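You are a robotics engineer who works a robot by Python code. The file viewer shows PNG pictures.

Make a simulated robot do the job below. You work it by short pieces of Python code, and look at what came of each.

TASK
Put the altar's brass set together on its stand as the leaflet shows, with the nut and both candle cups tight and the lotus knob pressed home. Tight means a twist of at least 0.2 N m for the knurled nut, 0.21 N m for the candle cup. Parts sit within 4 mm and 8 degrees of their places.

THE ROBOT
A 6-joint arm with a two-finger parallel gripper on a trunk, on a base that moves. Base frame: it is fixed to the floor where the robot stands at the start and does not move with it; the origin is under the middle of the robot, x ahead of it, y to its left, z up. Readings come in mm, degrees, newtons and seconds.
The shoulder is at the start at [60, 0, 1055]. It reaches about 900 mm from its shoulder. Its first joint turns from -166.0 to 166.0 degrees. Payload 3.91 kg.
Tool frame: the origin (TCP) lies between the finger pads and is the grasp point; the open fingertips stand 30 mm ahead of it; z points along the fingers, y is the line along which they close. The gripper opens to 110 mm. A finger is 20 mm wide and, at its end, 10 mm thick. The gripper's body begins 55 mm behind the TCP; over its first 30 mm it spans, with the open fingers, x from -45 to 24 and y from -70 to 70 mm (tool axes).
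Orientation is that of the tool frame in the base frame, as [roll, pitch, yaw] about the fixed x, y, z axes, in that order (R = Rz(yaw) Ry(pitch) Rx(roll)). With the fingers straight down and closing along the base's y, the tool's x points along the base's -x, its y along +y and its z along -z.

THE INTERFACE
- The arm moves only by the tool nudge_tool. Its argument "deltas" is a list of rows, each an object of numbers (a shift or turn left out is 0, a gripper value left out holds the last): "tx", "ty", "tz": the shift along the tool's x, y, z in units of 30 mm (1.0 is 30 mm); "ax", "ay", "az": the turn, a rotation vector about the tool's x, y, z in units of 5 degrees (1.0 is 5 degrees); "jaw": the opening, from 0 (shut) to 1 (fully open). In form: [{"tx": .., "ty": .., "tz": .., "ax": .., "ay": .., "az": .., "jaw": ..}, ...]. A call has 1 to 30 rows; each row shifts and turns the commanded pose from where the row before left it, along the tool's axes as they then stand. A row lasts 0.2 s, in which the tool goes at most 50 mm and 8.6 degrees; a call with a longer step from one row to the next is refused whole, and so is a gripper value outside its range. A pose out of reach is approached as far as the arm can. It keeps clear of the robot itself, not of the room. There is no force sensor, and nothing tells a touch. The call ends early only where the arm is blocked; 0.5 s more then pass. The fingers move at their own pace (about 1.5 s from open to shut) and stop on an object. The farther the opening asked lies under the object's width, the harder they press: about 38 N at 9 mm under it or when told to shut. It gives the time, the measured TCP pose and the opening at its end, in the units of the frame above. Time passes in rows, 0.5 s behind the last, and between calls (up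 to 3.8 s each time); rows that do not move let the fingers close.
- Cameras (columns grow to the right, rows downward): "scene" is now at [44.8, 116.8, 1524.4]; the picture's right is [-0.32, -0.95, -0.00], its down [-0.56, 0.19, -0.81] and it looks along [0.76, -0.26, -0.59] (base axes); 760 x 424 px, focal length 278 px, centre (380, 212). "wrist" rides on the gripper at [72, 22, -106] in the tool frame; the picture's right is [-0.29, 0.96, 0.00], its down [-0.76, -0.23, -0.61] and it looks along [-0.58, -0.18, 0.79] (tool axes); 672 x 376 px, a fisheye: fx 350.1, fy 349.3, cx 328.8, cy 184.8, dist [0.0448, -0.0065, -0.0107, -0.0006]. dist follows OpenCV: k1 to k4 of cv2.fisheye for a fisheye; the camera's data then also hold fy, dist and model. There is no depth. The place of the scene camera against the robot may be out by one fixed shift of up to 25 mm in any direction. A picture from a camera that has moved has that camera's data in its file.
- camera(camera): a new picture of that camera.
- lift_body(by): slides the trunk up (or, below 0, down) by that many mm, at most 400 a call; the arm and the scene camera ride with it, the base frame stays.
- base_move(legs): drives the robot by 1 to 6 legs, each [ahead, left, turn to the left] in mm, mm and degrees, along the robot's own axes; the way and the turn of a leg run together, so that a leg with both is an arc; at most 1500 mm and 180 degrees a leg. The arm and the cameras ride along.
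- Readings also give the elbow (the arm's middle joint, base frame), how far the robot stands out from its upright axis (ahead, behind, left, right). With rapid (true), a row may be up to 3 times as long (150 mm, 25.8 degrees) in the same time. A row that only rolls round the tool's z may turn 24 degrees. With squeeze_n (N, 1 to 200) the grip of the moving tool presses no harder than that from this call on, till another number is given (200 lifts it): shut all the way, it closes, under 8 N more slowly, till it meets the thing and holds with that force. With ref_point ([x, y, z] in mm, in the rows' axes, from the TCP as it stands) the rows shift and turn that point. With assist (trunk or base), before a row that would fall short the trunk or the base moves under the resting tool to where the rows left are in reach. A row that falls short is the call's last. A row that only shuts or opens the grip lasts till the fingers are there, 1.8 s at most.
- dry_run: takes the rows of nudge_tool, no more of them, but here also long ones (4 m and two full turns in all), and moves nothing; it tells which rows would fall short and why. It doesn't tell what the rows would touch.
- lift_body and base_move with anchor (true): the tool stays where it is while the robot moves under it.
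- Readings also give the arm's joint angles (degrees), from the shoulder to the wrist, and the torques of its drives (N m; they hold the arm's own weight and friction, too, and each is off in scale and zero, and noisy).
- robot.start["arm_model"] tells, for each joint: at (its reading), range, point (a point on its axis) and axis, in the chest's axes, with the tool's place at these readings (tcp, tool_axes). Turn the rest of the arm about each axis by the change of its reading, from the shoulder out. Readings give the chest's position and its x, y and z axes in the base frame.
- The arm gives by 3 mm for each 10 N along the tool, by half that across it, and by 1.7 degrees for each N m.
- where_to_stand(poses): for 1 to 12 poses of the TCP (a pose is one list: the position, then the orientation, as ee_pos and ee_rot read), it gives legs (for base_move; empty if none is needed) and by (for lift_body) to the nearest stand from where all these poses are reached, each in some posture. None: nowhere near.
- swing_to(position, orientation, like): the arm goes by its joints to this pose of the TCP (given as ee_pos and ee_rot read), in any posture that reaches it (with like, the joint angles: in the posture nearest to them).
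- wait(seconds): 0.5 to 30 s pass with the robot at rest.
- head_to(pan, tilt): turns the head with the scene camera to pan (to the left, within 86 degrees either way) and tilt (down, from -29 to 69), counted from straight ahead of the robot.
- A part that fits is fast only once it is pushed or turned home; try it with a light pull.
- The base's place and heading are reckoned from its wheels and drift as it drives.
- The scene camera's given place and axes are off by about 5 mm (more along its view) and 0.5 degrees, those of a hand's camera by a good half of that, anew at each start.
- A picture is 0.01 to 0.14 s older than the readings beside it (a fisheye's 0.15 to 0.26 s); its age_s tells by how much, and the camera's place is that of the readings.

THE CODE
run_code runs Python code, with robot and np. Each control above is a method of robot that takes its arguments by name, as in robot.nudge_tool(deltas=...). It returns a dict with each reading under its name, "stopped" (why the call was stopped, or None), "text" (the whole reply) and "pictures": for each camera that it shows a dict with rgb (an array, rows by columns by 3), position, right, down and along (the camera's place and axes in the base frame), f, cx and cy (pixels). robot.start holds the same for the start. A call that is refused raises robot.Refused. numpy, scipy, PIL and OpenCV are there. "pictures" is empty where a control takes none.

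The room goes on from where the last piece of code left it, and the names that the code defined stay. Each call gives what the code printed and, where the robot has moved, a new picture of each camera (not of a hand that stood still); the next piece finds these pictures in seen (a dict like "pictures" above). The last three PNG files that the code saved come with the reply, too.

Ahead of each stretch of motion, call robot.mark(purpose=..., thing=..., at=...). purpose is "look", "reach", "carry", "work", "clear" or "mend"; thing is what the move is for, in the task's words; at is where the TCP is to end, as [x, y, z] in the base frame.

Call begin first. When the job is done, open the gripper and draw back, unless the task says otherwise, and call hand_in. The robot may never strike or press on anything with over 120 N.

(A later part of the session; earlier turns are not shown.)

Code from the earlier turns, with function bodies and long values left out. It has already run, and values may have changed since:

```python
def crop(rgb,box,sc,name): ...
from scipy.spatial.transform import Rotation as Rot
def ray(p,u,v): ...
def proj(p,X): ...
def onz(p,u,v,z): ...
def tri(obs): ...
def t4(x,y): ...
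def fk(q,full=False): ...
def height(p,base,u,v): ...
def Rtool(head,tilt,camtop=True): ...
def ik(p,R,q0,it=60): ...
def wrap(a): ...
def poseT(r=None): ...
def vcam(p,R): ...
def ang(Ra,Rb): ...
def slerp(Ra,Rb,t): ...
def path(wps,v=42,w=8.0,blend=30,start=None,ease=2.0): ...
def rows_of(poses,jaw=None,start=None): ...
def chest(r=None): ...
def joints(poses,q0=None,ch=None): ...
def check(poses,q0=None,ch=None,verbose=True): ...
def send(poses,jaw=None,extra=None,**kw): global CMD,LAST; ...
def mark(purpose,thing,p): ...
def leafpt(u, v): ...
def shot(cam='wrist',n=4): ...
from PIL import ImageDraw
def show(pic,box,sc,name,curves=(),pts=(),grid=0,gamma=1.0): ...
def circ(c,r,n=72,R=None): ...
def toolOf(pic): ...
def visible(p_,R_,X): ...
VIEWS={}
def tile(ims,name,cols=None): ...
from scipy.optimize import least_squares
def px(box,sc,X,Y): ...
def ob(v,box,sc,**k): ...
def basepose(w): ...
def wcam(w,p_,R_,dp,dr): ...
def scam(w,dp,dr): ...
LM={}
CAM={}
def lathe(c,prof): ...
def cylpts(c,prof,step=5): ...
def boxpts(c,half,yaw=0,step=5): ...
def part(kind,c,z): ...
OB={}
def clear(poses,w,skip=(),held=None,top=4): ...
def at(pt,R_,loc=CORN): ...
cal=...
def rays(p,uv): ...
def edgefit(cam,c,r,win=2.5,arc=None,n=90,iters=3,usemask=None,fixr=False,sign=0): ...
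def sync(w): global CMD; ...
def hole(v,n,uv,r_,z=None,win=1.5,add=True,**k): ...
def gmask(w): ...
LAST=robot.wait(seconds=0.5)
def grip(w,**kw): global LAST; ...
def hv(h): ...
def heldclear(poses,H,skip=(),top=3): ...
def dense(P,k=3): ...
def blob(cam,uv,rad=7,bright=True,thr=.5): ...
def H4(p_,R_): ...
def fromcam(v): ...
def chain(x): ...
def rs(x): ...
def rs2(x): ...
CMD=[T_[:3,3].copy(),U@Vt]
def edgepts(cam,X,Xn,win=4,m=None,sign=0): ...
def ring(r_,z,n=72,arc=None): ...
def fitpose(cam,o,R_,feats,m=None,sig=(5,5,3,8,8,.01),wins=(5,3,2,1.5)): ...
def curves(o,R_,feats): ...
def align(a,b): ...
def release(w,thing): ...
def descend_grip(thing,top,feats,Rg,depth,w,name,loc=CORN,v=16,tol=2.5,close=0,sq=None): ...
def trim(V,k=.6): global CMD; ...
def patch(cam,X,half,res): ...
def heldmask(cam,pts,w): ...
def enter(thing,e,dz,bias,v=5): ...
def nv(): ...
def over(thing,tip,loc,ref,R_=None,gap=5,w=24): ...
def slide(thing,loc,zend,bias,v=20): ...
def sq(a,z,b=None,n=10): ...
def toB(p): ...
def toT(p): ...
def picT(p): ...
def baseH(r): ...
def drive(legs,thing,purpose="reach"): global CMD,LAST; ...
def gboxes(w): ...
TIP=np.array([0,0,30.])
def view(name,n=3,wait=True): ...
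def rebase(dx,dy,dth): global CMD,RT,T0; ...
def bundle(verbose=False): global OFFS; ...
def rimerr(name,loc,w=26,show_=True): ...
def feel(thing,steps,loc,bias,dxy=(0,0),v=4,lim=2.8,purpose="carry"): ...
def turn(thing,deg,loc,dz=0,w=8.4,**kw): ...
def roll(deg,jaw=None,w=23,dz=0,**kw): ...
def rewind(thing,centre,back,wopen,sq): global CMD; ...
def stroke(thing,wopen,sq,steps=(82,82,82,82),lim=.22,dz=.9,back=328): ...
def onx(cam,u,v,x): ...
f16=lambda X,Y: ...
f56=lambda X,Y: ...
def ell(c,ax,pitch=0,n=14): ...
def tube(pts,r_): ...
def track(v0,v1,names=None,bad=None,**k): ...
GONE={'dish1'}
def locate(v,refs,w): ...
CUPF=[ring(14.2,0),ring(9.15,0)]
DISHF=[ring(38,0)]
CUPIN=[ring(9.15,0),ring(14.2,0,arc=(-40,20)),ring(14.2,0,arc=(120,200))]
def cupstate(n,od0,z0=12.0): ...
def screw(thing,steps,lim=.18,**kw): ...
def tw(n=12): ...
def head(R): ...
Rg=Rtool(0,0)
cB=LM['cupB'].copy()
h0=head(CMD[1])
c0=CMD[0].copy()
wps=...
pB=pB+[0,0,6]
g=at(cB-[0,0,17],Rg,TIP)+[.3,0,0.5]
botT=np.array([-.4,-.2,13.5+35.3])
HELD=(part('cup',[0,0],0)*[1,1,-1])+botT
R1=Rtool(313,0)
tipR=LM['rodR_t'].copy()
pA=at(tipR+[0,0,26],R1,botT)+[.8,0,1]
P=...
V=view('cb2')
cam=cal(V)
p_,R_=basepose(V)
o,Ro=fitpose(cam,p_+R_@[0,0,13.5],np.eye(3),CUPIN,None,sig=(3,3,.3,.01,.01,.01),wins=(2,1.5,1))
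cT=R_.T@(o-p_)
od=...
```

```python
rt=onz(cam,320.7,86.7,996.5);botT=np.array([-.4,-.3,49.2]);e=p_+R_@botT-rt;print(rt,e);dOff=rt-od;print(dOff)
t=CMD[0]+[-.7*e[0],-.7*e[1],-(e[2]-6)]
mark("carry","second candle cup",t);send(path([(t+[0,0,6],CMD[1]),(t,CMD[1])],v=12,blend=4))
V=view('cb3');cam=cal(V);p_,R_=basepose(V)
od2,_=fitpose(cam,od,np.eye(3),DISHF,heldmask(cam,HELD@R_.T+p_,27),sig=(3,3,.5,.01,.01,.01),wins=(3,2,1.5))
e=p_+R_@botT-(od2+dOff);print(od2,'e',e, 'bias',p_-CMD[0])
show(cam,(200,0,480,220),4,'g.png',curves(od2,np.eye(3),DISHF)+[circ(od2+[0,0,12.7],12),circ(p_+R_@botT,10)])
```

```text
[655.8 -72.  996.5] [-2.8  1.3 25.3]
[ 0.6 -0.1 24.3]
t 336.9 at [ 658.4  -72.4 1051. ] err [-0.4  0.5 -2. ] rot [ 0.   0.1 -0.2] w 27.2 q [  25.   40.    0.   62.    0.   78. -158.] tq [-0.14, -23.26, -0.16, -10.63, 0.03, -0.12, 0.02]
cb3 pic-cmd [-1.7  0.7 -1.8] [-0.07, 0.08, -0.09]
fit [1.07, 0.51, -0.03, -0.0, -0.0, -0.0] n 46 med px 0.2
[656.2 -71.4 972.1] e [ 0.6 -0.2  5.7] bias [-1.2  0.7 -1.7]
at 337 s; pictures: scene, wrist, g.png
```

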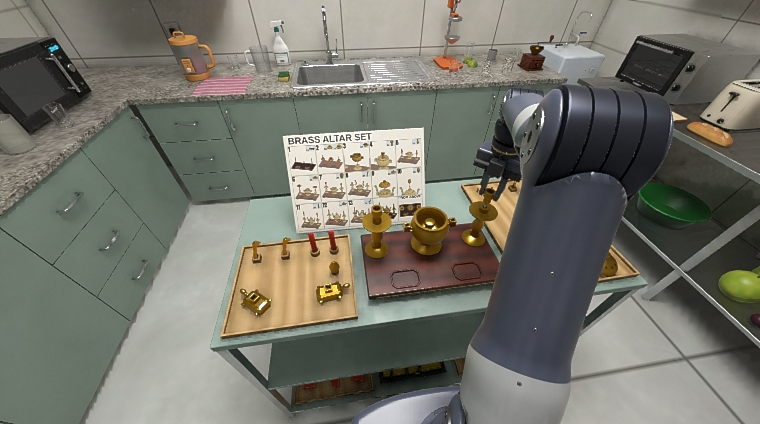

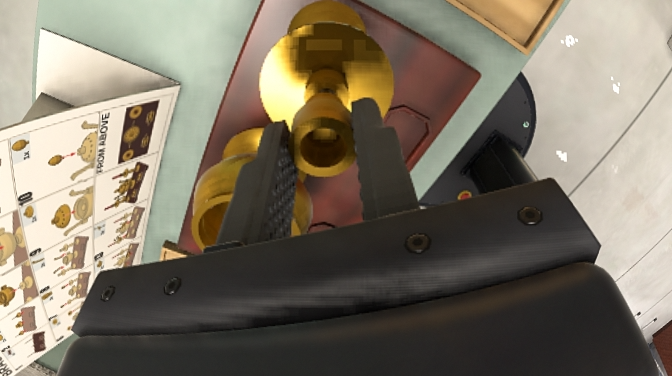

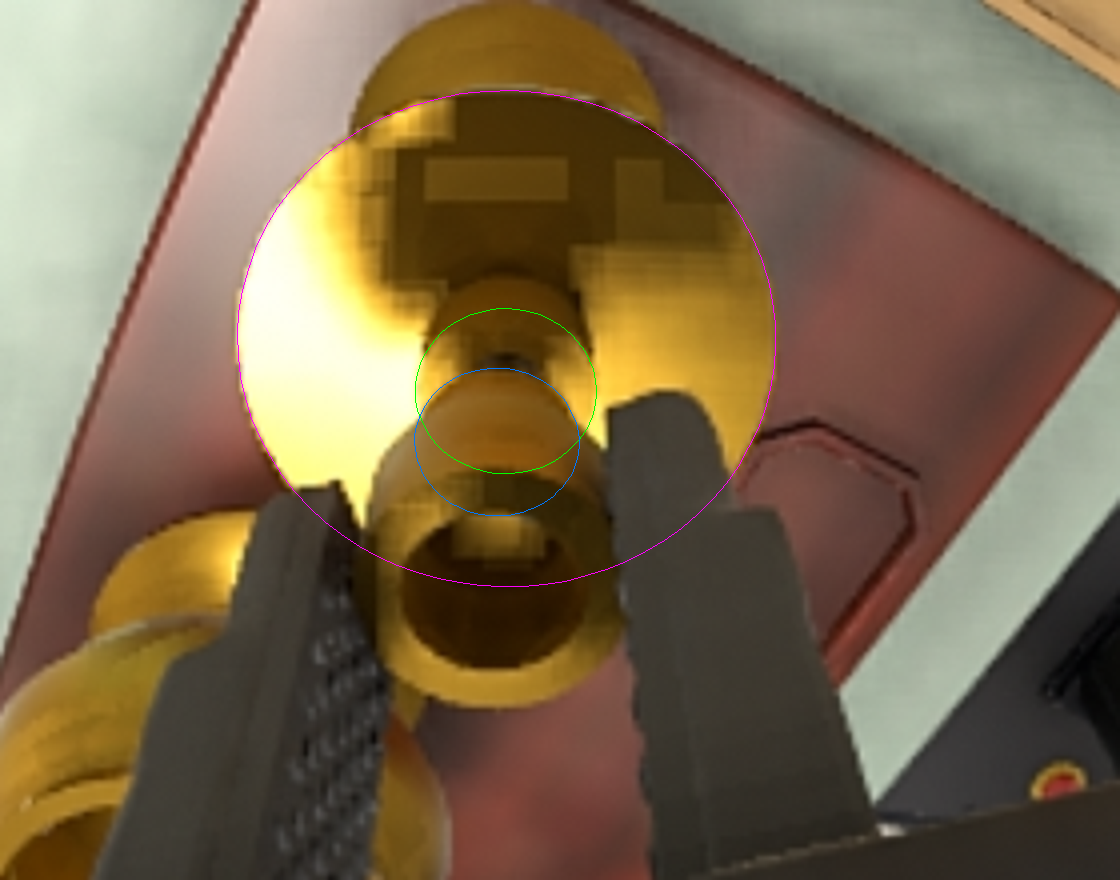

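```python
bias=p_-CMD[0]
gz,dt=enter("second candle cup",e*.7,9.5,bias,v=4)
if gz<2.2 and dt[3]<2.5:
    hit=feel("second candle cup",[4.5,2,1.5,1.5],botT,bias,lim=1.9);print(hit)
cupstate('cb4',od,z0=14)
```

```text
t 338.4 at [ 657.5  -71.5 1041.6] err [-0.8  1.2 -1.9] rot [ 0.  -0.  -0.2] w 27.2 q [  25.   40.    0.   63.    0.   77. -158.] tq [-0.22, -23.37, -0.04, -9.76, 0.0, -0.15, -0.02]
give [ 0.4  0.6 -0.2] dtq [ 0.  -0.1  0.1  0.2 -0.  -0.   0. ]
t 339.3 at [ 656.9  -71.9 1037.9] err [-1.4  0.8 -1.1] rot [ 0.1  0.2 -0.1] w 27.2 q [  24.   40.    0.   64.    0.   76. -158.] tq [-0.69, -22.25, -0.16, -10.5, -0.06, -0.51, 0.01]
   point [656.7 -71.3 988.7] give [-0.2  0.1  0.6] dtq [-0.5  1.1 -0.1 -0.7 -0.1 -0.4  0. ]
t 340.1 at [ 656.6  -70.7 1035.3] err [-1.7  2.  -1.7] rot [ 0.2  0.3 -0.1] w 27.4 q [  24.   40.    0.   64.    0.   76. -158.] tq [-0.33, -23.64, -0.19, -11.86, -0.03, -0.53, 0.06]
   point [656.4 -70.1 986.1] give [-0.5  1.3 -0. ] dtq [-0.1 -0.3 -0.1 -2.1 -0.  -0.4  0.1]
t 340.4 at [ 656.6  -70.7 1035.3] err [-1.7  2.  -0.2] rot [ 0.2  0.3 -0.1] w 27.4 q [  24.   40.    0.   64.    0.   76. -158.] tq [0.45, -21.0, -0.19, -9.97, -0.26, -0.71, -0.06]
   point [656.4 -70.1 986.1] give [-0.5  1.3  1.5] dtq [ 0.7  2.4 -0.1 -0.2 -0.3 -0.6 -0. ]
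t 340.8 at [ 656.6  -70.7 1035.3] err [-1.7  2.   1.3] rot [ 0.2  0.3 -0.1] w 27.4 q [  24.   40.    0.   64.    0.   76. -158.] tq [0.92, -19.92, -0.13, -9.29, -0.19, -0.74, -0.09]
   point [656.4 -70.1 986.1] give [-0.5  1.3  3. ] dtq [ 1.1  3.4 -0.1  0.5 -0.2 -0.6 -0.1]
True
cb4 pic-cmd [-0.7  0.5  2.5] [0.02, 0.32, -0.13]
fit [1.48, 0.24, -0.04, -0.0, -0.0, -0.0] n 42 med px 0.19
fit [0.36, -0.72, 2.02, -0.0, 0.0, 0.0] n 66 med px 0.13
dish [656.7 -71.7 972.1] cup top - dish [ 0.8 -0.5 51.8] gap 3.8 cup in tool [ 0.8  0.2 12. ] tool-cmd [-1.2  1.2  1.9]
at 341 s; pictures: scene, wrist, g.png
```

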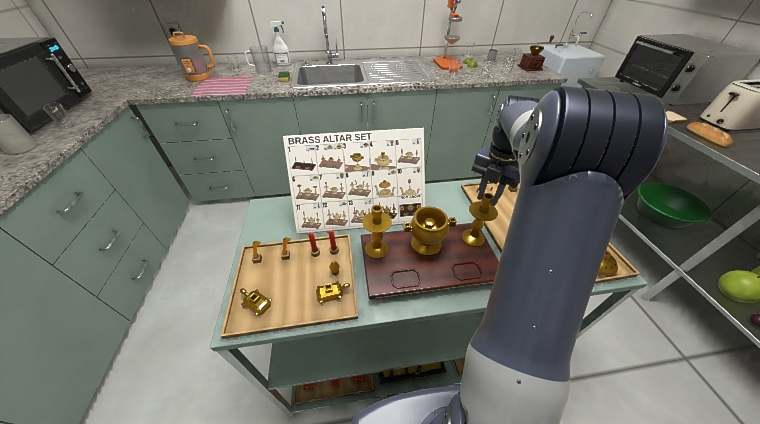

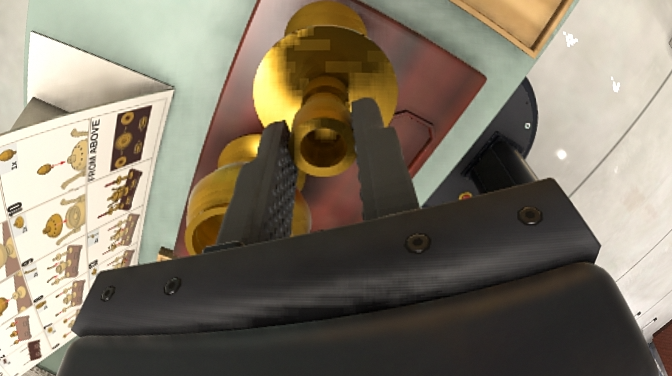

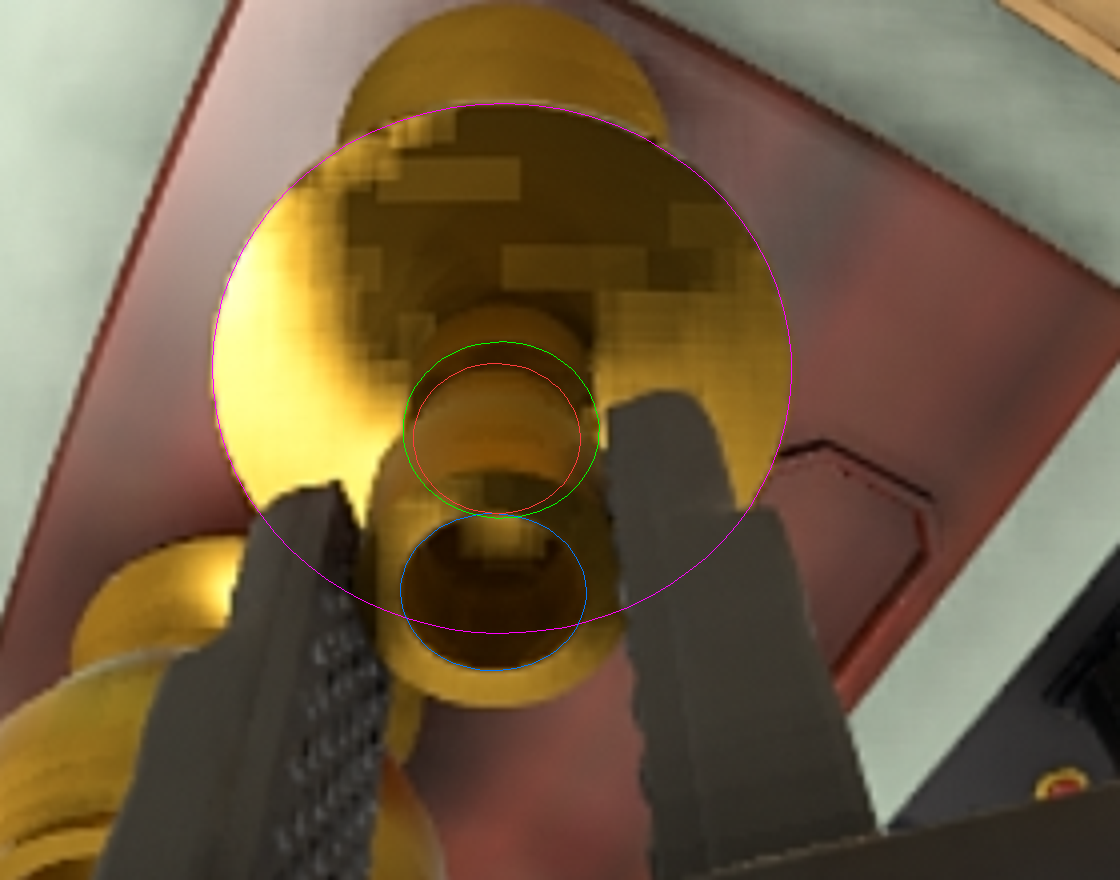

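```python
Pt=roll(326);print(clear(Pt,38,['rodR','dishR']))
done=screw("second candle cup",[326],squeeze_n=20)
V=view('cb5');print(basepose(V)[0]-CMD[0])
if not done:
    rewind("second candle cup",CMD[0]+[0,0,0],328,38,20)
    done=screw("second candle cup",(328,),lim=.17)
    V=view('cb6');print(basepose(V)[0]-CMD[0])
```

```text
clear [('stemR', (39.2, 'tip', 2)), ('bowl', (72.2, 'tip', 13)), ('nut', (115.1, 'tip', 13)), ('footR', (120.4, 'tip', 1))]
39.2
t 345.0 at [ 656.6  -71.7 1034.9] err [-1.8  1.   0.9] rot [-0.2 -0.1 -0.1] w 27.6 q [ 24.  40.   0.  64.   0.  75. 168.] tq [-0.26, -22.11, -0.22, -10.04, 0.17, -0.65, 0.0]
   twist 0.0 lag -0.06
cb5 pic-cmd [-1.7 -0.1  0. ] [-0.08, -0.1, 0.06]
[-1.8  0.4  0.5]
grip 37.6 None [-0.9  0.4 -0.2] [0.01, -22.1, -0.09, -8.85, 0.03, -0.2, -0.05]
rows 16 ik True margin [139.  78.  99.  62. 164.  39.  10.] maxstep [ 0.  0.  0.  0.  0.  0. 23.] end [  25.   40.    0.   64.    0.   75. -160.]
t 349.6 at [ 656.3  -71.6 1034.1] err [-2.1  1.1  0.1] rot [ 0.  -0.4  0.1] w 37.6 q [  25.   40.    0.   65.    0.   75. -160.] tq [0.16, -22.73, -0.31, -9.02, -0.02, -0.11, 0.01]
grip 27.1 None [-1.5  1.  -0.3] [-0.18, -23.72, -0.21, -8.85, 0.09, -0.02, -0.04]
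t 354.2 at [ 657.4  -71.5 1032.2] err [-0.9  1.2 -1.8] rot [ 0.3  0.2 -0.4] w 27.1 q [ 24.  40.   0.  64.   0.  76. 168.] tq [-0.78, -24.9, -0.08, -12.51, 0.22, -0.48, 0.0]
   twist 0.0 lag -0.36
cb6 pic-cmd [-1.3  1.2 -0.5] [0.14, 0.23, -0.38]
[-1.1  1.2 -1.1]
at 355 s; pictures: scene, wrist
```

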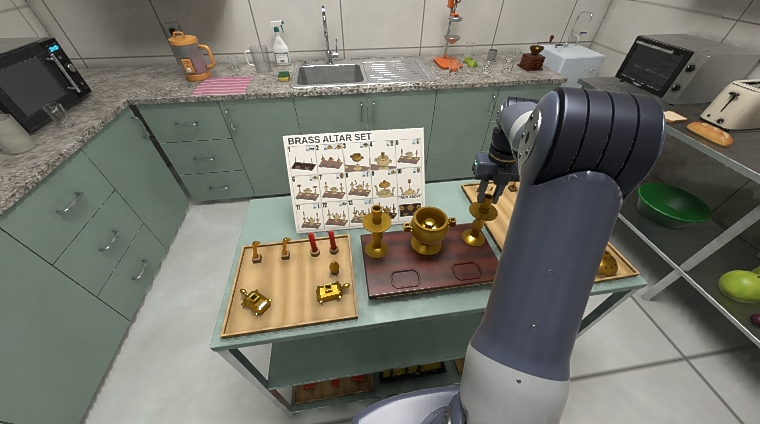

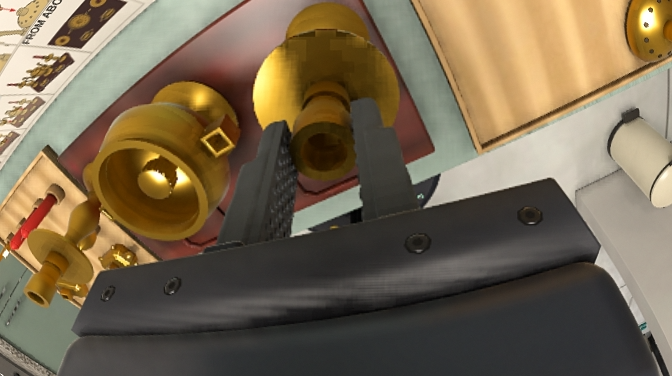

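```python
rewind("second candle cup",CMD[0]+[0,0,-.6],328,38,20)
done=screw("second candle cup",(164,164),lim=.16)
V=view('cb7');print(basepose(V)[0]-CMD[0])
if not done:
    rewind("second candle cup",CMD[0]+[0,0,-.8],328,38,20)
    done=screw("second candle cup",(110,109,109),lim=.16)
    cupstate('cb8',od,z0=12)
print(done)
```

```text
grip 38.0 None [-0.   1.7 -0.3] [-0.06, -23.19, 0.04, -8.88, 0.08, -0.19, -0.05]
rows 16 ik True margin [139.  78.  99.  62. 164.  40.  10.] maxstep [ 0.  0.  0.  0.  0.  0. 23.] end [  25.   40.    0.   64.    0.   75. -160.]
t 358.9 at [ 657.6  -72.1 1032. ] err [-0.8  0.6 -1.4] rot [-0.1  0.1  0. ] w 38.0 q [  24.   40.    0.   64.   -0.   75. -160.] tq [-0.43, -22.1, -0.39, -9.73, 0.0, -0.08, -0.09]
grip 27.0 None [-0.7  1.1 -1. ] [2.06, -21.06, 0.13, -8.97, -0.41, -0.2, -0.1]
t 362.1 at [ 656.5  -70.5 1032.4] err [-1.9  2.2 -1. ] rot [ 0.1  0.2 -0.4] w 27.0 q [24. 40.  0. 65.  0. 75.  4.] tq [0.73, -25.34, -0.08, -11.78, -0.24, -0.64, -0.04]
   twist -0.04 lag -0.36
t 364.2 at [ 656.9  -70.9 1032. ] err [-1.5  1.8 -1.4] rot [ 0.2 -0.1 -0.2] w 26.9 q [ 25.  40.   0.  65.   0.  75. 168.] tq [1.53, -24.62, 0.03, -11.57, -0.48, -0.2, 0.01]
   twist 0.01 lag -0.16
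cb7 pic-cmd [-1.4 -0.5 -1.6] [0.11, -0.19, -0.07]
[-1.4  0.7 -1.5]
grip 38.0 None [-1.  -0.2  0.4] [0.0, -22.37, -0.18, -9.73, 0.01, -0.1, -0.08]
rows 16 ik True margin [139.  78.  99.  62. 164.  40.  10.] maxstep [ 0.  0.  0.  0.  0.  0. 23.] end [  25.   40.    0.   64.    0.   75. -160.]
t 368.8 at [ 656.3  -71.3 1032.1] err [-2.1  1.4 -0.5] rot [-0.1 -0.   0.2] w 38.0 q [  24.   40.    0.   65.   -0.   75. -160.] tq [-0.94, -22.16, -0.32, -9.74, 0.06, -0.08, 0.04]
grip 27.8 None [-1.6  1.4 -0.9] [-0.36, -22.53, 0.08, -9.44, -0.1, -0.12, 0.07]
t 371.9 at [ 656.4  -70.9 1032.4] err [-2.   1.8 -0.2] rot [-0.2  0.1 -0.2] w 27.5 q [ 24.  40.   0.  64.  -0.  75. -50.] tq [0.24, -24.27, 0.03, -12.04, -0.19, -1.13, -0.01]
   twist -0.01 lag -0.16
t 373.5 at [ 656.9  -70.6 1030.9] err [-1.4  2.1 -1.7] rot [-0.1 -0.   0. ] w 27.5 q [24. 40.  0. 65.  0. 75. 59.] tq [-0.36, -23.41, -0.04, -9.62, 0.05, -0.12, 0.0]
   twist 0.0 lag 0.04
t 375.1 at [ 657.6  -69.3 1031.3] err [-0.7  3.4 -1.3] rot [-0.  -0.1 -0.4] w 27.5 q [ 24.  40.   0.  65.   0.  75. 168.] tq [0.62, -24.33, -0.02, -9.45, 0.02, 0.26, 0.02]
   twist 0.02 lag -0.36
cb8 pic-cmd [-1.7  0.6 -0.8] [-0.08, -0.06, -0.38]
fit [0.95, 0.95, 0.1, 0.0, -0.0, 0.0] n 42 med px 0.22
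fit [-0.36, 0.11, 0.42, -0.0, -0.0, 0.0] n 66 med px 0.21
dish [656.1 -71.  972.3] cup top - dish [ 0.7  0.3 47.7] gap -0.3 cup in tool [-0.4 -0.  11.6] tool-cmd [-1.2  2.  -1.1]
False
at 376 s; pictures: scene, wrist, g.png
```

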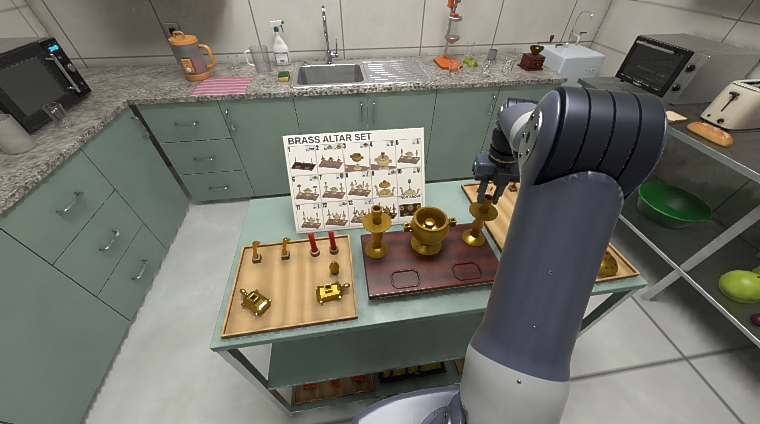

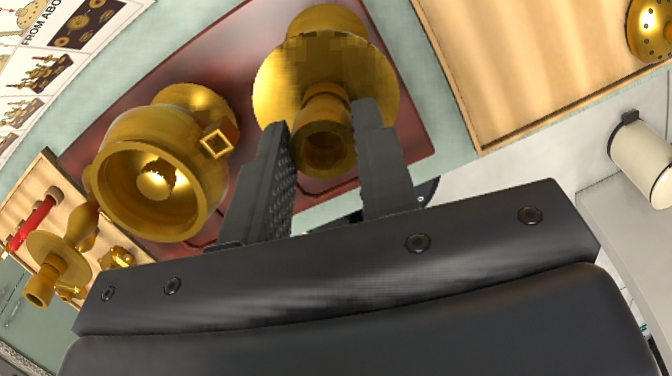

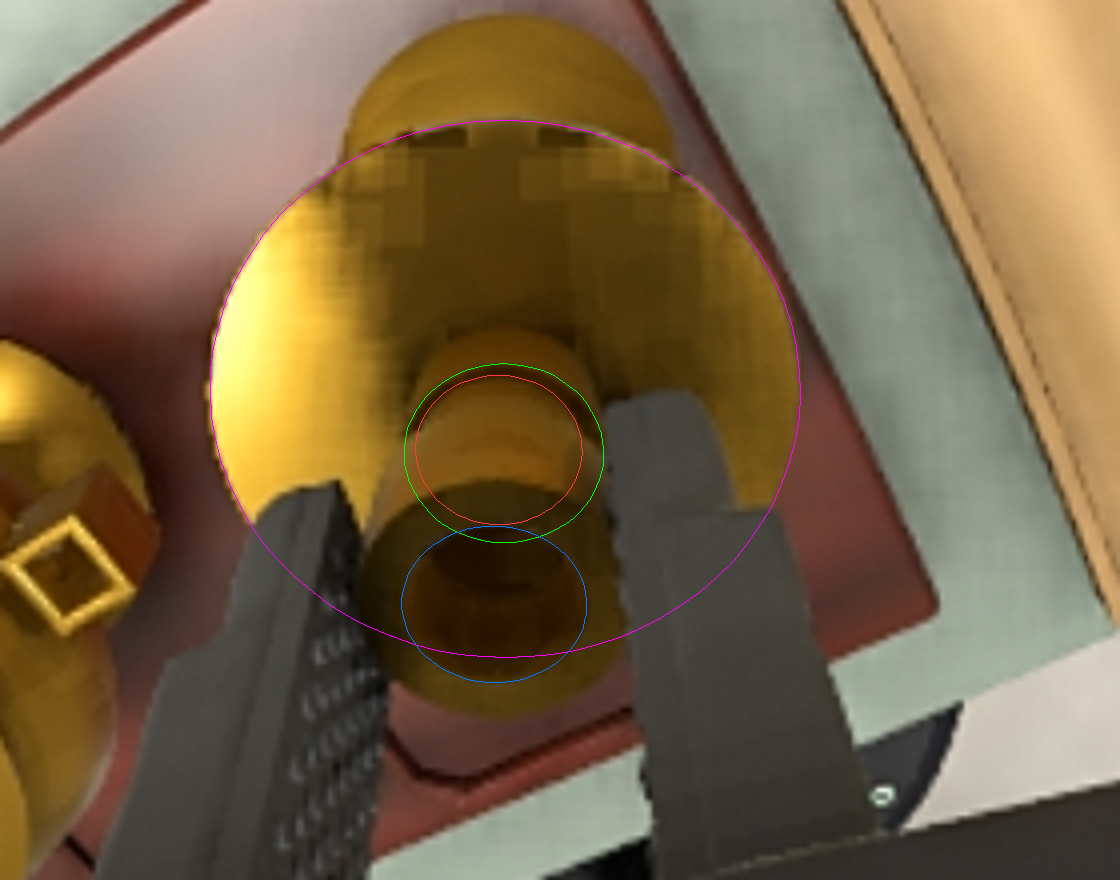

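```python
rewind("second candle cup",CMD[0]+[0,0,-.5],328,38,20)
done=screw("second candle cup",(100,46,46,46,40,30),lim=.16);print(done)
if done and LAST['joint torques'][6]>0 and LAST['joint angles'][6]<150:
    mark("work","second candle cup",CMD[0]);grip(0,squeeze_n=200)
    screw("second candle cup",(10,),lim=9);screw("second candle cup",(6,),lim=9)
```

```text
grip 37.6 None [-3.3  1.6 -0.7] [-0.43, -22.24, -0.17, -9.14, 0.02, -0.14, -0.04]
rows 16 ik True margin [139.  78.  99.  62. 164.  40.  10.] maxstep [ 0.  0.  0.  0.  0.  0. 23.] end [  25.   40.    0.   64.    0.   75. -160.]
t 380.3 at [ 658.9  -72.  1032.4] err [0.5 0.7 0.3] rot [ 0. -0.  0.] w 37.6 q [  24.   40.    0.   64.    0.   75. -160.] tq [-0.63, -22.31, -0.07, -9.26, -0.09, -0.06, 0.0]
grip 27.2 None [0.1 0.6 0.6] [-0.21, -22.36, -0.45, -8.13, -0.03, -0.13, 0.03]
t 382.8 at [ 654.9  -71.5 1031.4] err [-3.5  1.2 -0.7] rot [ 0.   0.  -0.1] w 27.1 q [ 25.  40.   0.  65.   0.  75. -60.] tq [-0.51, -21.6, -0.08, -9.52, 0.3, -0.49, 0.03]
   twist 0.03 lag -0.06
t 383.8 at [ 655.7  -70.2 1032.6] err [-2.6  2.5  0.5] rot [-0.  -0.1  0.1] w 27.2 q [ 25.  40.   0.  65.   0.  75. -14.] tq [-0.8, -21.2, -0.3, -9.91, 0.16, -0.48, 0.18]
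   twist 0.18 lag 0.14
True
grip 26.8 None [-2.6  2.5  0.5] [-0.4, -21.32, 0.18, -9.63, 0.18, -0.54, 0.08]
t 384.7 at [ 655.8  -70.1 1032.6] err [-2.6  2.6  0.5] rot [ 0.  -0.   0.4] w 26.7 q [24. 40.  0. 65.  0. 75. -4.] tq [-0.43, -21.68, 0.08, -9.92, 0.2, -0.46, 0.19]
   twist 0.19 lag 0.44
t 385.3 at [ 655.8  -70.  1032.6] err [-2.5  2.7  0.5] rot [ 0.  -0.   0.4] w 26.7 q [24. 40.  0. 65.  0. 75.  2.] tq [-0.92, -21.38, -0.32, -11.18, 0.42, -0.79, 0.21]
   twist 0.21 lag 0.44
at 385 s; pictures: scene, wrist
```

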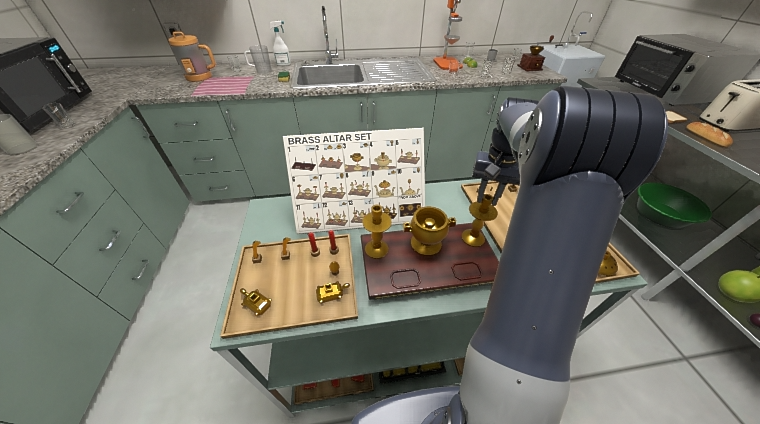

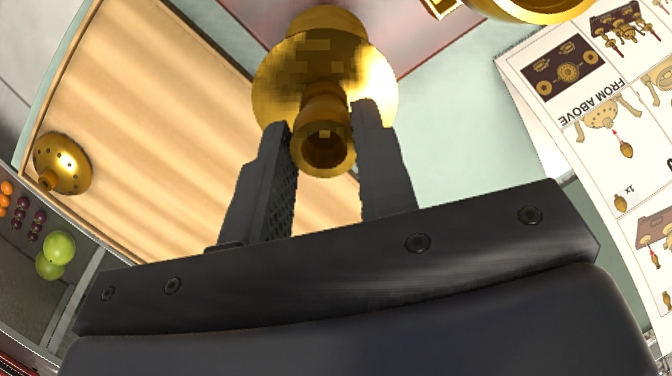

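```python
for d in (18,10,8,8):
    screw("second candle cup",(d,),lim=9)
    if LAST['joint torques'][6]>.33: break
```

```text
t 385.8 at [ 656.1  -69.8 1032.6] err [-2.3  2.9  0.5] rot [0.1 0.1 0.5] w 26.7 q [24. 40.  0. 65.  0. 75. 20.] tq [-0.54, -22.68, -0.09, -11.87, 0.3, -0.8, 0.27]
   twist 0.27 lag 0.54
t 386.4 at [ 655.7  -71.6 1032.3] err [-2.7  1.1  0.2] rot [0.3 0.2 0.6] w 26.7 q [25. 40.  0. 64.  0. 75. 30.] tq [0.32, -22.61, -0.4, -12.25, -0.06, -0.76, 0.29]
   twist 0.29 lag 0.64
t 386.9 at [ 655.9  -71.5 1032.3] err [-2.5  1.2  0.2] rot [0.1 0.2 0.4] w 26.8 q [24. 40.  0. 64.  0. 76. 38.] tq [-0.01, -22.83, 0.04, -11.95, 0.39, -0.81, 0.31]
   twist 0.31 lag 0.44
t 387.4 at [ 656.   -71.5 1032.3] err [-2.4  1.2  0.2] rot [0.2 0.1 0.4] w 26.8 q [25. 40.  0. 65.  0. 75. 46.] tq [1.18, -23.49, -0.15, -10.22, 0.09, -0.65, 0.35]
   twist 0.35 lag 0.44
at 387 s; pictures: scene, wrist
```

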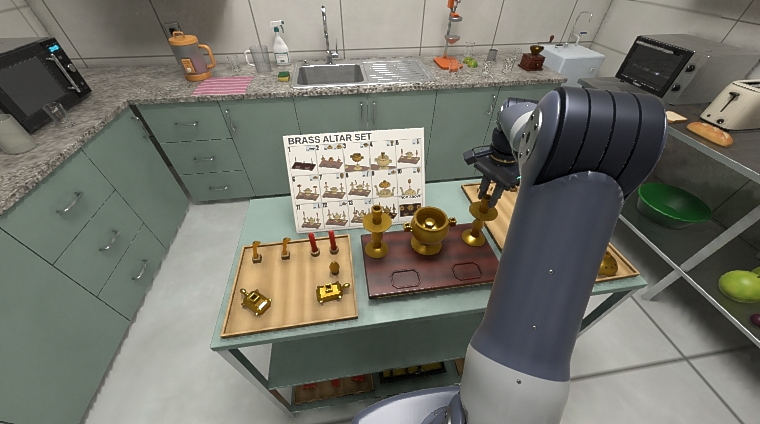

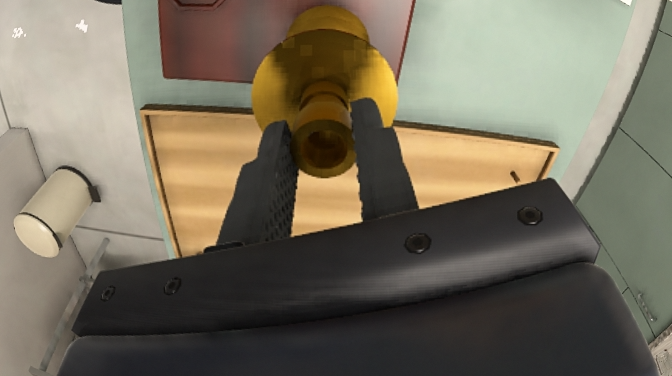

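```python
print(LM['sockL'],LM['sockR'],LM['rimC'],LM['e1b'],LM['e2b'],LM['ear1'],LM['ear2'])
def crop(v,X,half=25,sc=8,curves_=(),pts=(),gamma=1.0,grid=0):
    c=cal(VIEWS[v]);u=proj(c,np.array(X,float))[0]
    im=show(c,(u[0]-half,u[1]-half,u[0]+half,u[1]+half),sc,None,curves_,pts,grid,gamma)
    ImageDraw.Draw(im).text((4,im.size[1]-14),v,fill=(255,255,255));return im
def visible(X,vs=None,m=15):
    out=[]
    for v in (vs or VIEWS):
        try:
            c=cal(VIEWS[v]);u=proj(c,np.array(X,float))[0];d=np.array(X)-c['position']
            if d@c['along']>0 and m<u[0]<672-m and m<u[1]<376-m and not gmask(28)[int(u[1]),int(u[0])]: out.append((v,int(np.linalg.norm(d))))
        except Exception as ex: pass
    return out
sL=LM['rimC']+[.3,65,-16];sR=LM['rimC']+[-.3,-65,-16]
print(visible(sL));print(visible(sR));print(visible([689,475,880]))
```

```text
[ 546.6 -183.4  879.9] [ 543.5 -313.3  879.9] [657.   73.8 962.8] [688.2 561.4 844.6] [688.  480.7 847.1] [691.9 545.2 904.9] [690.7 462.9 906. ]
[('A', 279), ('F', 242), ('M', 361), ('N', 331), ('v1', 183), ('bowl2', 206), ('bowl3', 194), ('bowl4', 178), ('bowl5', 253), ('n4', 141), ('n5', 161), ('n5b', 161), ('n6', 162), ('n7', 161), ('n8', 161), ('v2', 160), ('v3', 160), ('s2', 248), ('v4', 239), ('s5', 333), ('v6', 333), ('d2', 326), ('v8', 300), ('ca5', 207), ('ca6', 207), ('ca7', 222), ('ca8', 219), ('ca9', 219), ('ca10', 221), ('ca11', 235), ('cb5', 321), ('cb6', 320), ('cb7', 320), ('cb8', 319)]
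[('A', 327), ('M', 279), ('N', 252), ('O', 142), ('R', 177), ('n2', 156), ('n4', 170), ('n5', 149), ('n5b', 149), ('n6', 149), ('n7', 149), ('n8', 149), ('v2', 148), ('v3', 149), ('s2', 299), ('v4', 296), ('v7', 157), ('v8', 213), ('d5', 287), ('ca7', 296), ('ca8', 294), ('ca9', 295), ('ca10', 296), ('ca11', 324), ('cb5', 235), ('cb6', 234), ('cb7', 233), ('cb8', 233)]
[('A', 453), ('M', 681), ('N', 649), ('n1', 168), ('s2', 432), ('v4', 414), ('v5', 340), ('d5', 407), ('d6', 382), ('ca0', 183), ('ca1', 144), ('ca2', 415), ('ca3', 402), ('ca4', 398), ('ca5', 393), ('ca6', 393), ('ca7', 363), ('ca8', 362), ('ca9', 361), ('ca10', 362)]
at 387 s; pictures: none, as the robot has not moved
```

```python
E2=[689,475,875]
ims=[crop('n1',E2,75,4),crop('ca0',E2,75,4),crop('ca1',E2,75,4),crop('cb0',E2,75,4),crop('ca2',[689,515,875],37.5,8),crop('v5',[689,515,875],37.5,8)]
tile(ims,'a.png',3)
ims=[crop(v,sL,25,10) for v in ['v1','bowl4','n4','n5','ca5','ca10']]+[crop(v,sR,25,10) for v in ['O','n2','n5','v7','cb6','cb8']]
tile(ims[:6],'b.png',3);tile(ims[6:],'c.png',3)
```

```text
at 387 s; pictures: a.png, b.png, c.png
```

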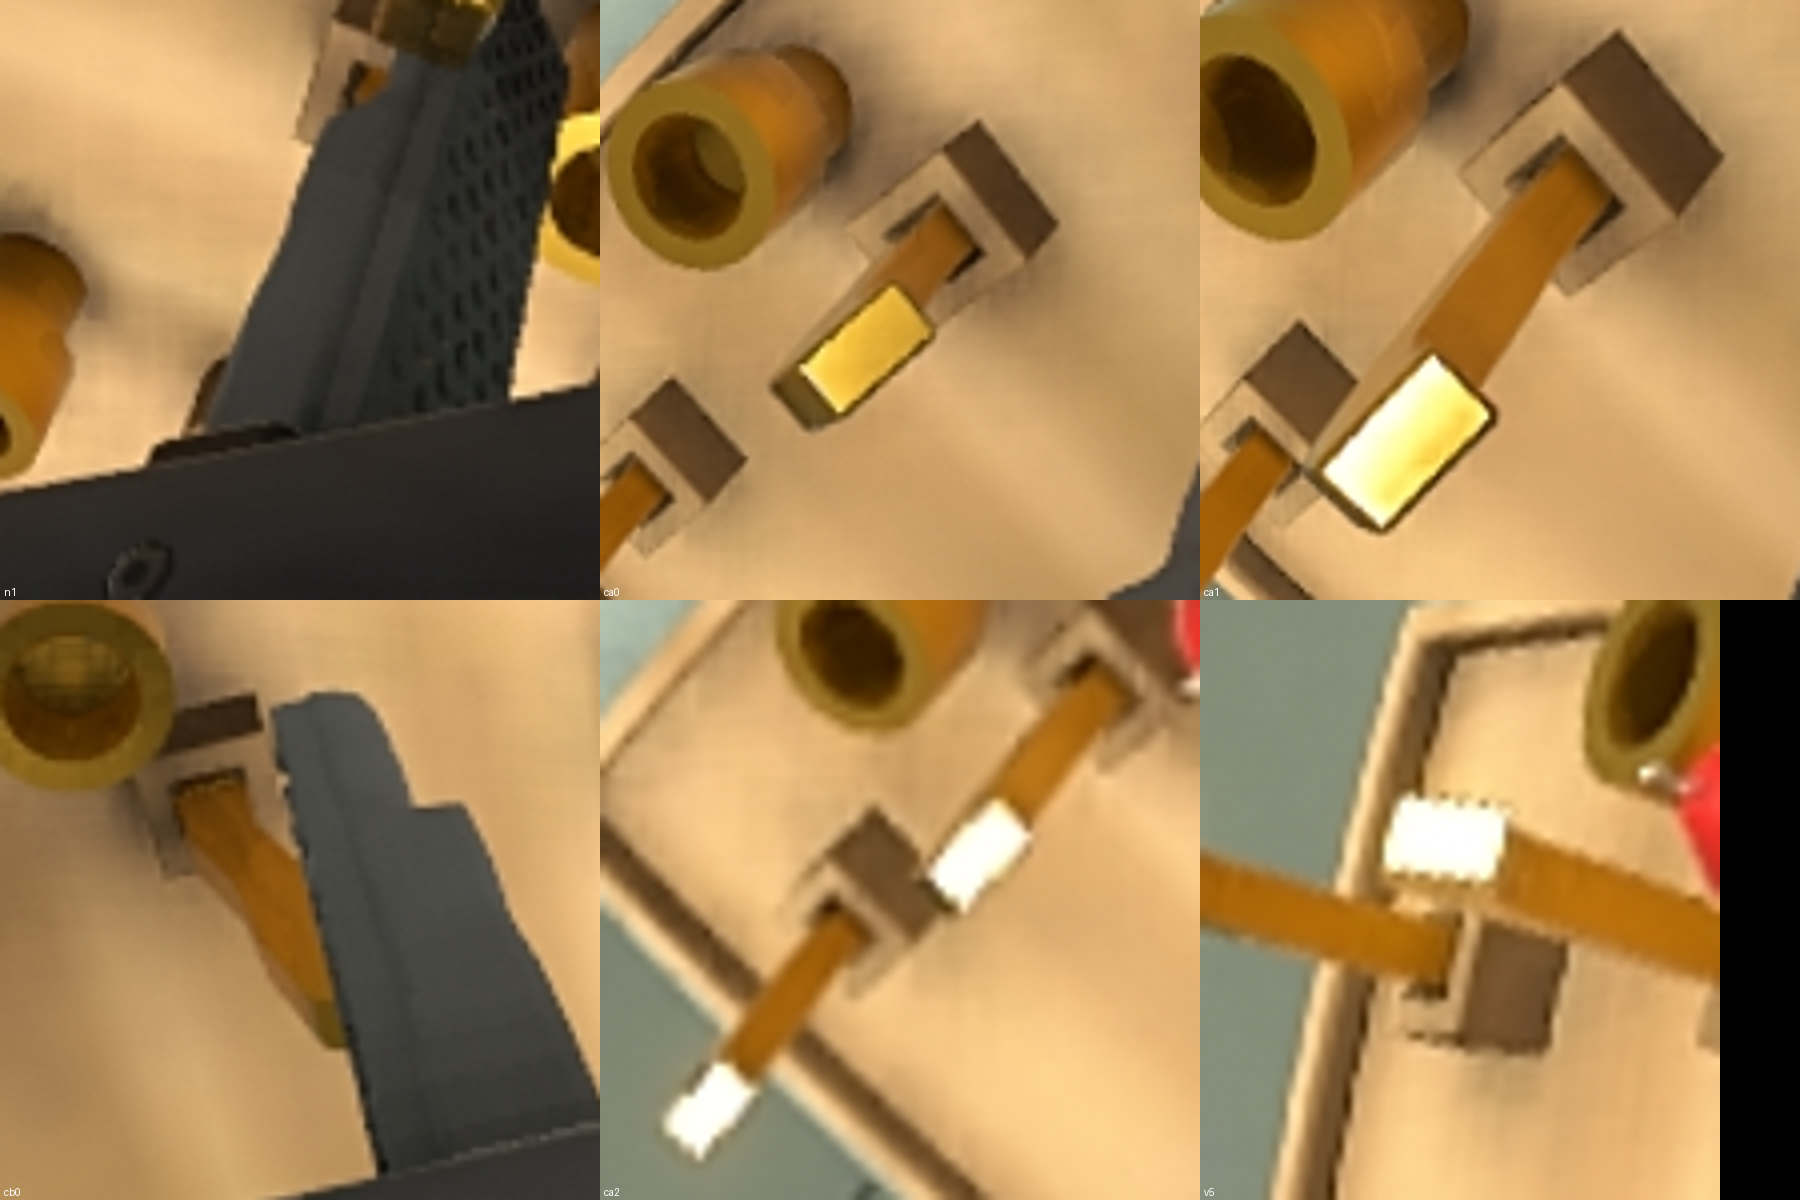

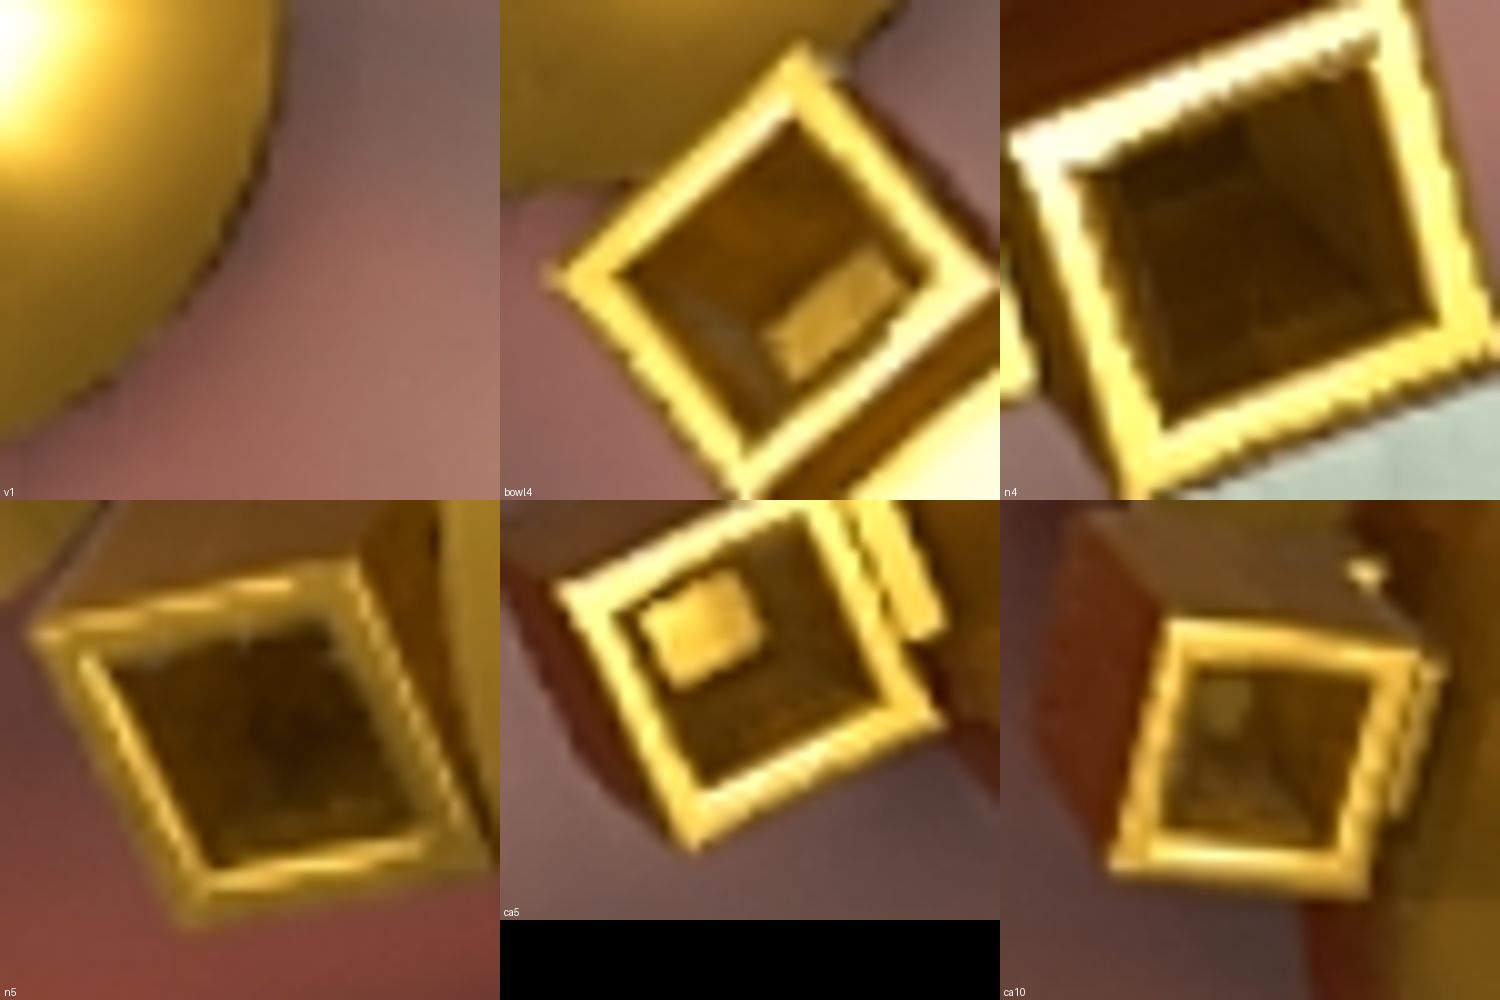

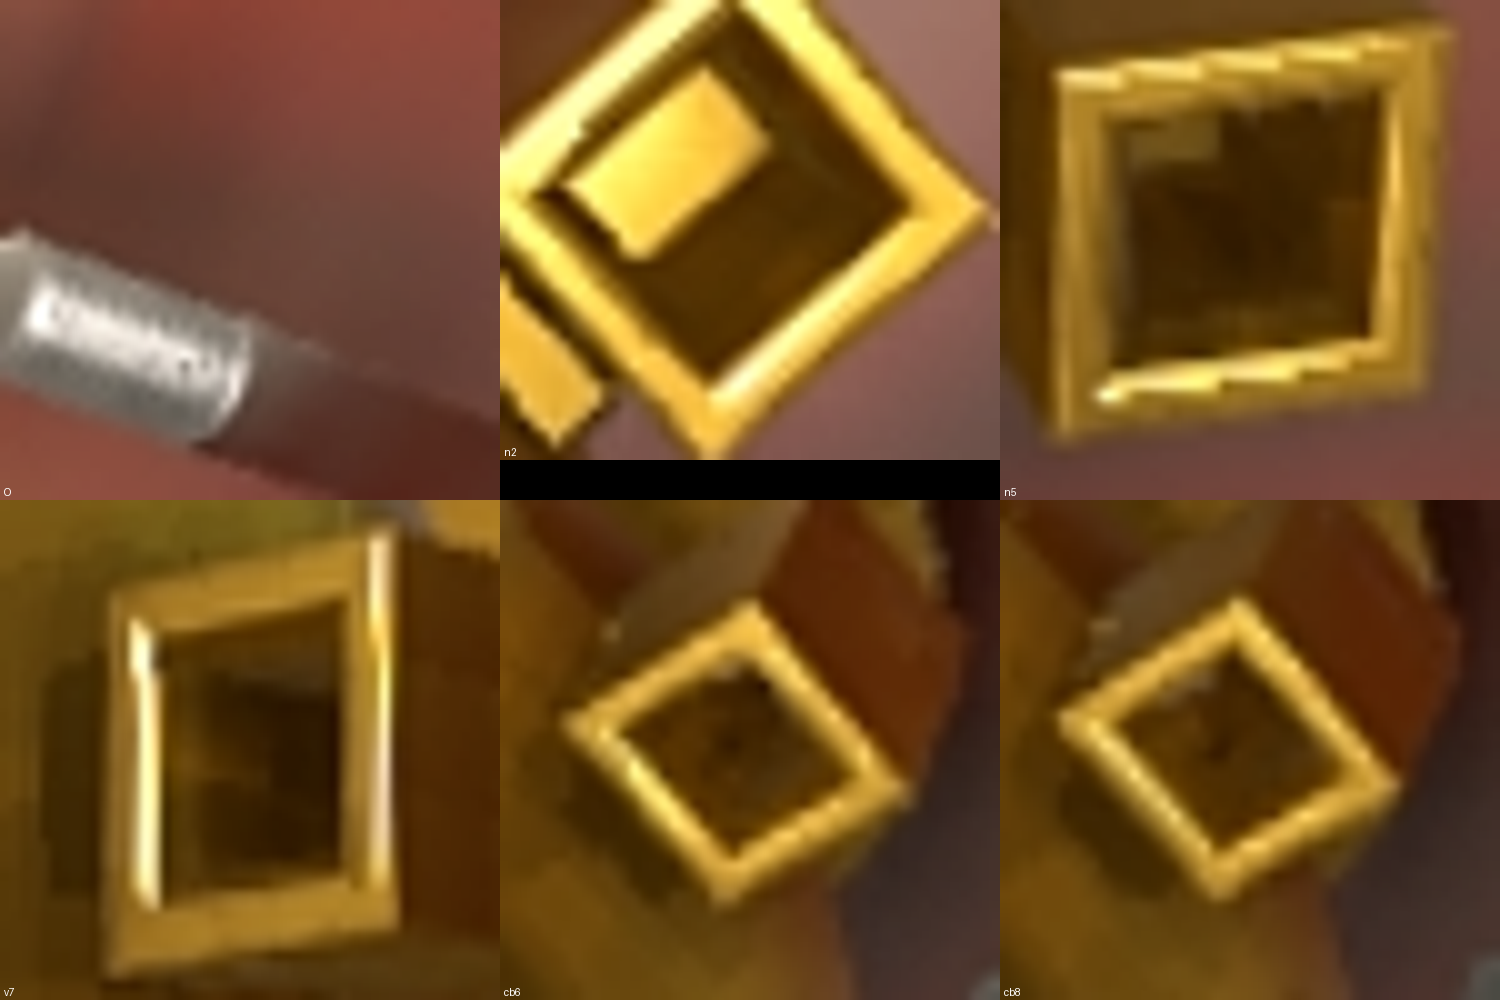

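```python
def yawof(R): return round(float(np.degrees(np.arctan2(R[1,0],R[0,0]))),2)
def sqfit(v,c,a0,b0=None,win=1.2,yaw=0,zs=.3,mask=None,usecam=False):
    cam=CAM[v] if usecam and v in CAM else cal(VIEWS[v]);x=np.array([0,0,0,yaw,a0,a0 if b0 is None else b0],float)
    def geo(x):
        R_=Rot.from_euler('z',x[3],degrees=True).as_matrix();f=sq(x[4],0,x[5] if b0 is not None else x[4]);return [f[0]@R_.T+c+x[:3],f[1]@R_.T+c+x[:3],f[2]@R_.T]
    for w in (win,win*.7,win*.6):
        X,Xn,Tg=geo(x);E=edgepts(cam,X,Xn,w,mask);idx=[e[0] for e in E];uv=np.array([e[1] for e in E])
        tg=proj(cam,X[idx]+.3*Tg[idx])-proj(cam,X[idx]);nn=np.stack([tg[:,1],-tg[:,0]],1);nn/=np.linalg.norm(nn,axis=1)[:,None]
        so=least_squares(lambda x:np.r_[((proj(cam,geo(x)[0][idx])-uv)*nn).sum(1)/.5,x[2]/zs,(x[5]-x[4])*(1 if b0 is None else 0)],x,loss='soft_l1');x=so.x
    print(v,(c+x[:3]).round(1),'yaw %.1f half %.2f %.2f n %d med %.2f'%(x[3],x[4],x[5],len(idx),np.median(np.abs(so.fun))*.5));return c+x[:3],x[3],x[4],x[5]
for v in ['bowl4','n4','n5','ca5','ca10']:
    c,y,a,_=sqfit(v,sL,9.1,win=1.6);sqfit(v,c,6.6,win=1.2,yaw=y)
for v in ['n2','n5','v7','cb6','cb8']:
    c,y,a,_=sqfit(v,sR,9.1,win=1.6);sqfit(v,c,6.6,win=1.2,yaw=y)
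```

```text
bowl4 [657.1 138.1 946.8] yaw -0.2 half 8.55 8.55 n 37 med 0.09
bowl4 [657.4 138.3 946.8] yaw 1.3 half 6.53 6.53 n 39 med 0.18
n4 [657.4 138.5 946.8] yaw 0.8 half 8.75 8.75 n 38 med 0.14
n4 [657.6 138.3 946.8] yaw 1.2 half 6.92 6.92 n 38 med 0.04
n5 [657.4 138.7 946.8] yaw 0.1 half 8.56 8.56 n 40 med 0.06
n5 [657.2 139.  946.8] yaw 1.2 half 6.52 6.52 n 39 med 0.05
ca5 [658.2 138.7 946.8] yaw -0.7 half 8.53 8.53 n 33 med 0.12
ca5 [658.  139.  946.8] yaw -0.1 half 6.55 6.55 n 40 med 0.23
ca10 [657.6 138.7 946.8] yaw -0.1 half 8.28 8.28 n 40 med 0.16
ca10 [657.7 138.8 946.8] yaw 2.3 half 6.15 6.15 n 40 med 0.08
n2 [656.8   9.  946.8] yaw -0.8 half 8.40 8.40 n 27 med 0.13
n2 [657.1   9.3 946.8] yaw 0.4 half 6.44 6.44 n 40 med 0.10
n5 [657.7   9.3 946.8] yaw 0.4 half 8.67 8.67 n 40 med 0.09
n5 [657.6   9.3 946.8] yaw 2.8 half 6.51 6.51 n 40 med 0.09
v7 [656.8   9.5 946.8] yaw -0.5 half 8.56 8.56 n 39 med 0.07
v7 [656.8   9.8 946.8] yaw 0.3 half 6.22 6.22 n 37 med 0.10
cb6 [657.6   9.7 946.8] yaw -0.2 half 8.53 8.53 n 40 med 0.07
cb6 [657.8   9.6 946.8] yaw 0.7 half 6.14 6.14 n 39 med 0.04
cb8 [657.3   9.4 946.8] yaw -0.1 half 9.16 9.16 n 39 med 0.11
cb8 [657.4   9.2 946.8] yaw -0.5 half 7.04 7.04 n 39 med 0.04
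at 387 s; pictures: none, as the robot has not moved
```

```python
SKL=np.array([657.5,138.7,946.8]);SKR=np.array([657.3,9.4,946.8])
def cpx(v,X,half,sc,xy,off=(0,0)):
    c=cal(VIEWS[v]);u=proj(c,np.array(X,float))[0];x0=max(int(u[0]-half),0);y0=max(int(u[1]-half),0)
    return c,x0+(xy[0]-off[0])/sc-.5,y0+(xy[1]-off[1])/sc-.5
A0=[(893,285),(932,328),(838,412),(800,370),(945,148),(1027,258),(847,232),(979,120),(1058,222)]
A1=[(1433,355),(1493,412),(1382,527),(1321,470),(1563,83),(1678,214),(1460,180),(1618,32),(1723,155)]
for a,b in zip(A0,A1): print(tri([cpx('ca0',E2,75,4,a,(600,0)),cpx('ca1',E2,75,4,b,(1200,0))]))
E=[689,515,875]
print('head2',tri([cpx('ca0',E2,75,4,(866,349),(600,0)),cpx('ca1',E2,75,4,(1407,441),(1200,0)),cpx('ca2',E,37.5,8,(978,855),(600,600)),cpx('v5',E,37.5,8,(1445,842),(1200,600))]))
```

```text
(array([694.1, 454.1, 906.1]), array([0.1, 0.1]))
(array([687.9, 453.7, 906.1]), array([0., 0.]))
(array([687.6, 464.9, 912.8]), array([0., 0.]))
(array([693.8, 465.2, 912.7]), array([0.2, 0.2]))
(array([700.9, 468.4, 852.7]), array([0.1, 0.1]))
(array([680.9, 471. , 848.7]), array([0.1, 0.1]))
(array([700.2, 491.1, 850. ]), array([0.1, 0.1]))
(array([700.9, 470.3, 835.4]), array([0.1, 0.1]))
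(array([681. , 471. , 833.8]), array([0.1, 0.1]))
head2 (array([690. , 463.9, 904.7]), array([0.9, 0.7, 0.8, 0.7]))
at 387 s; pictures: none, as the robot has not moved
```

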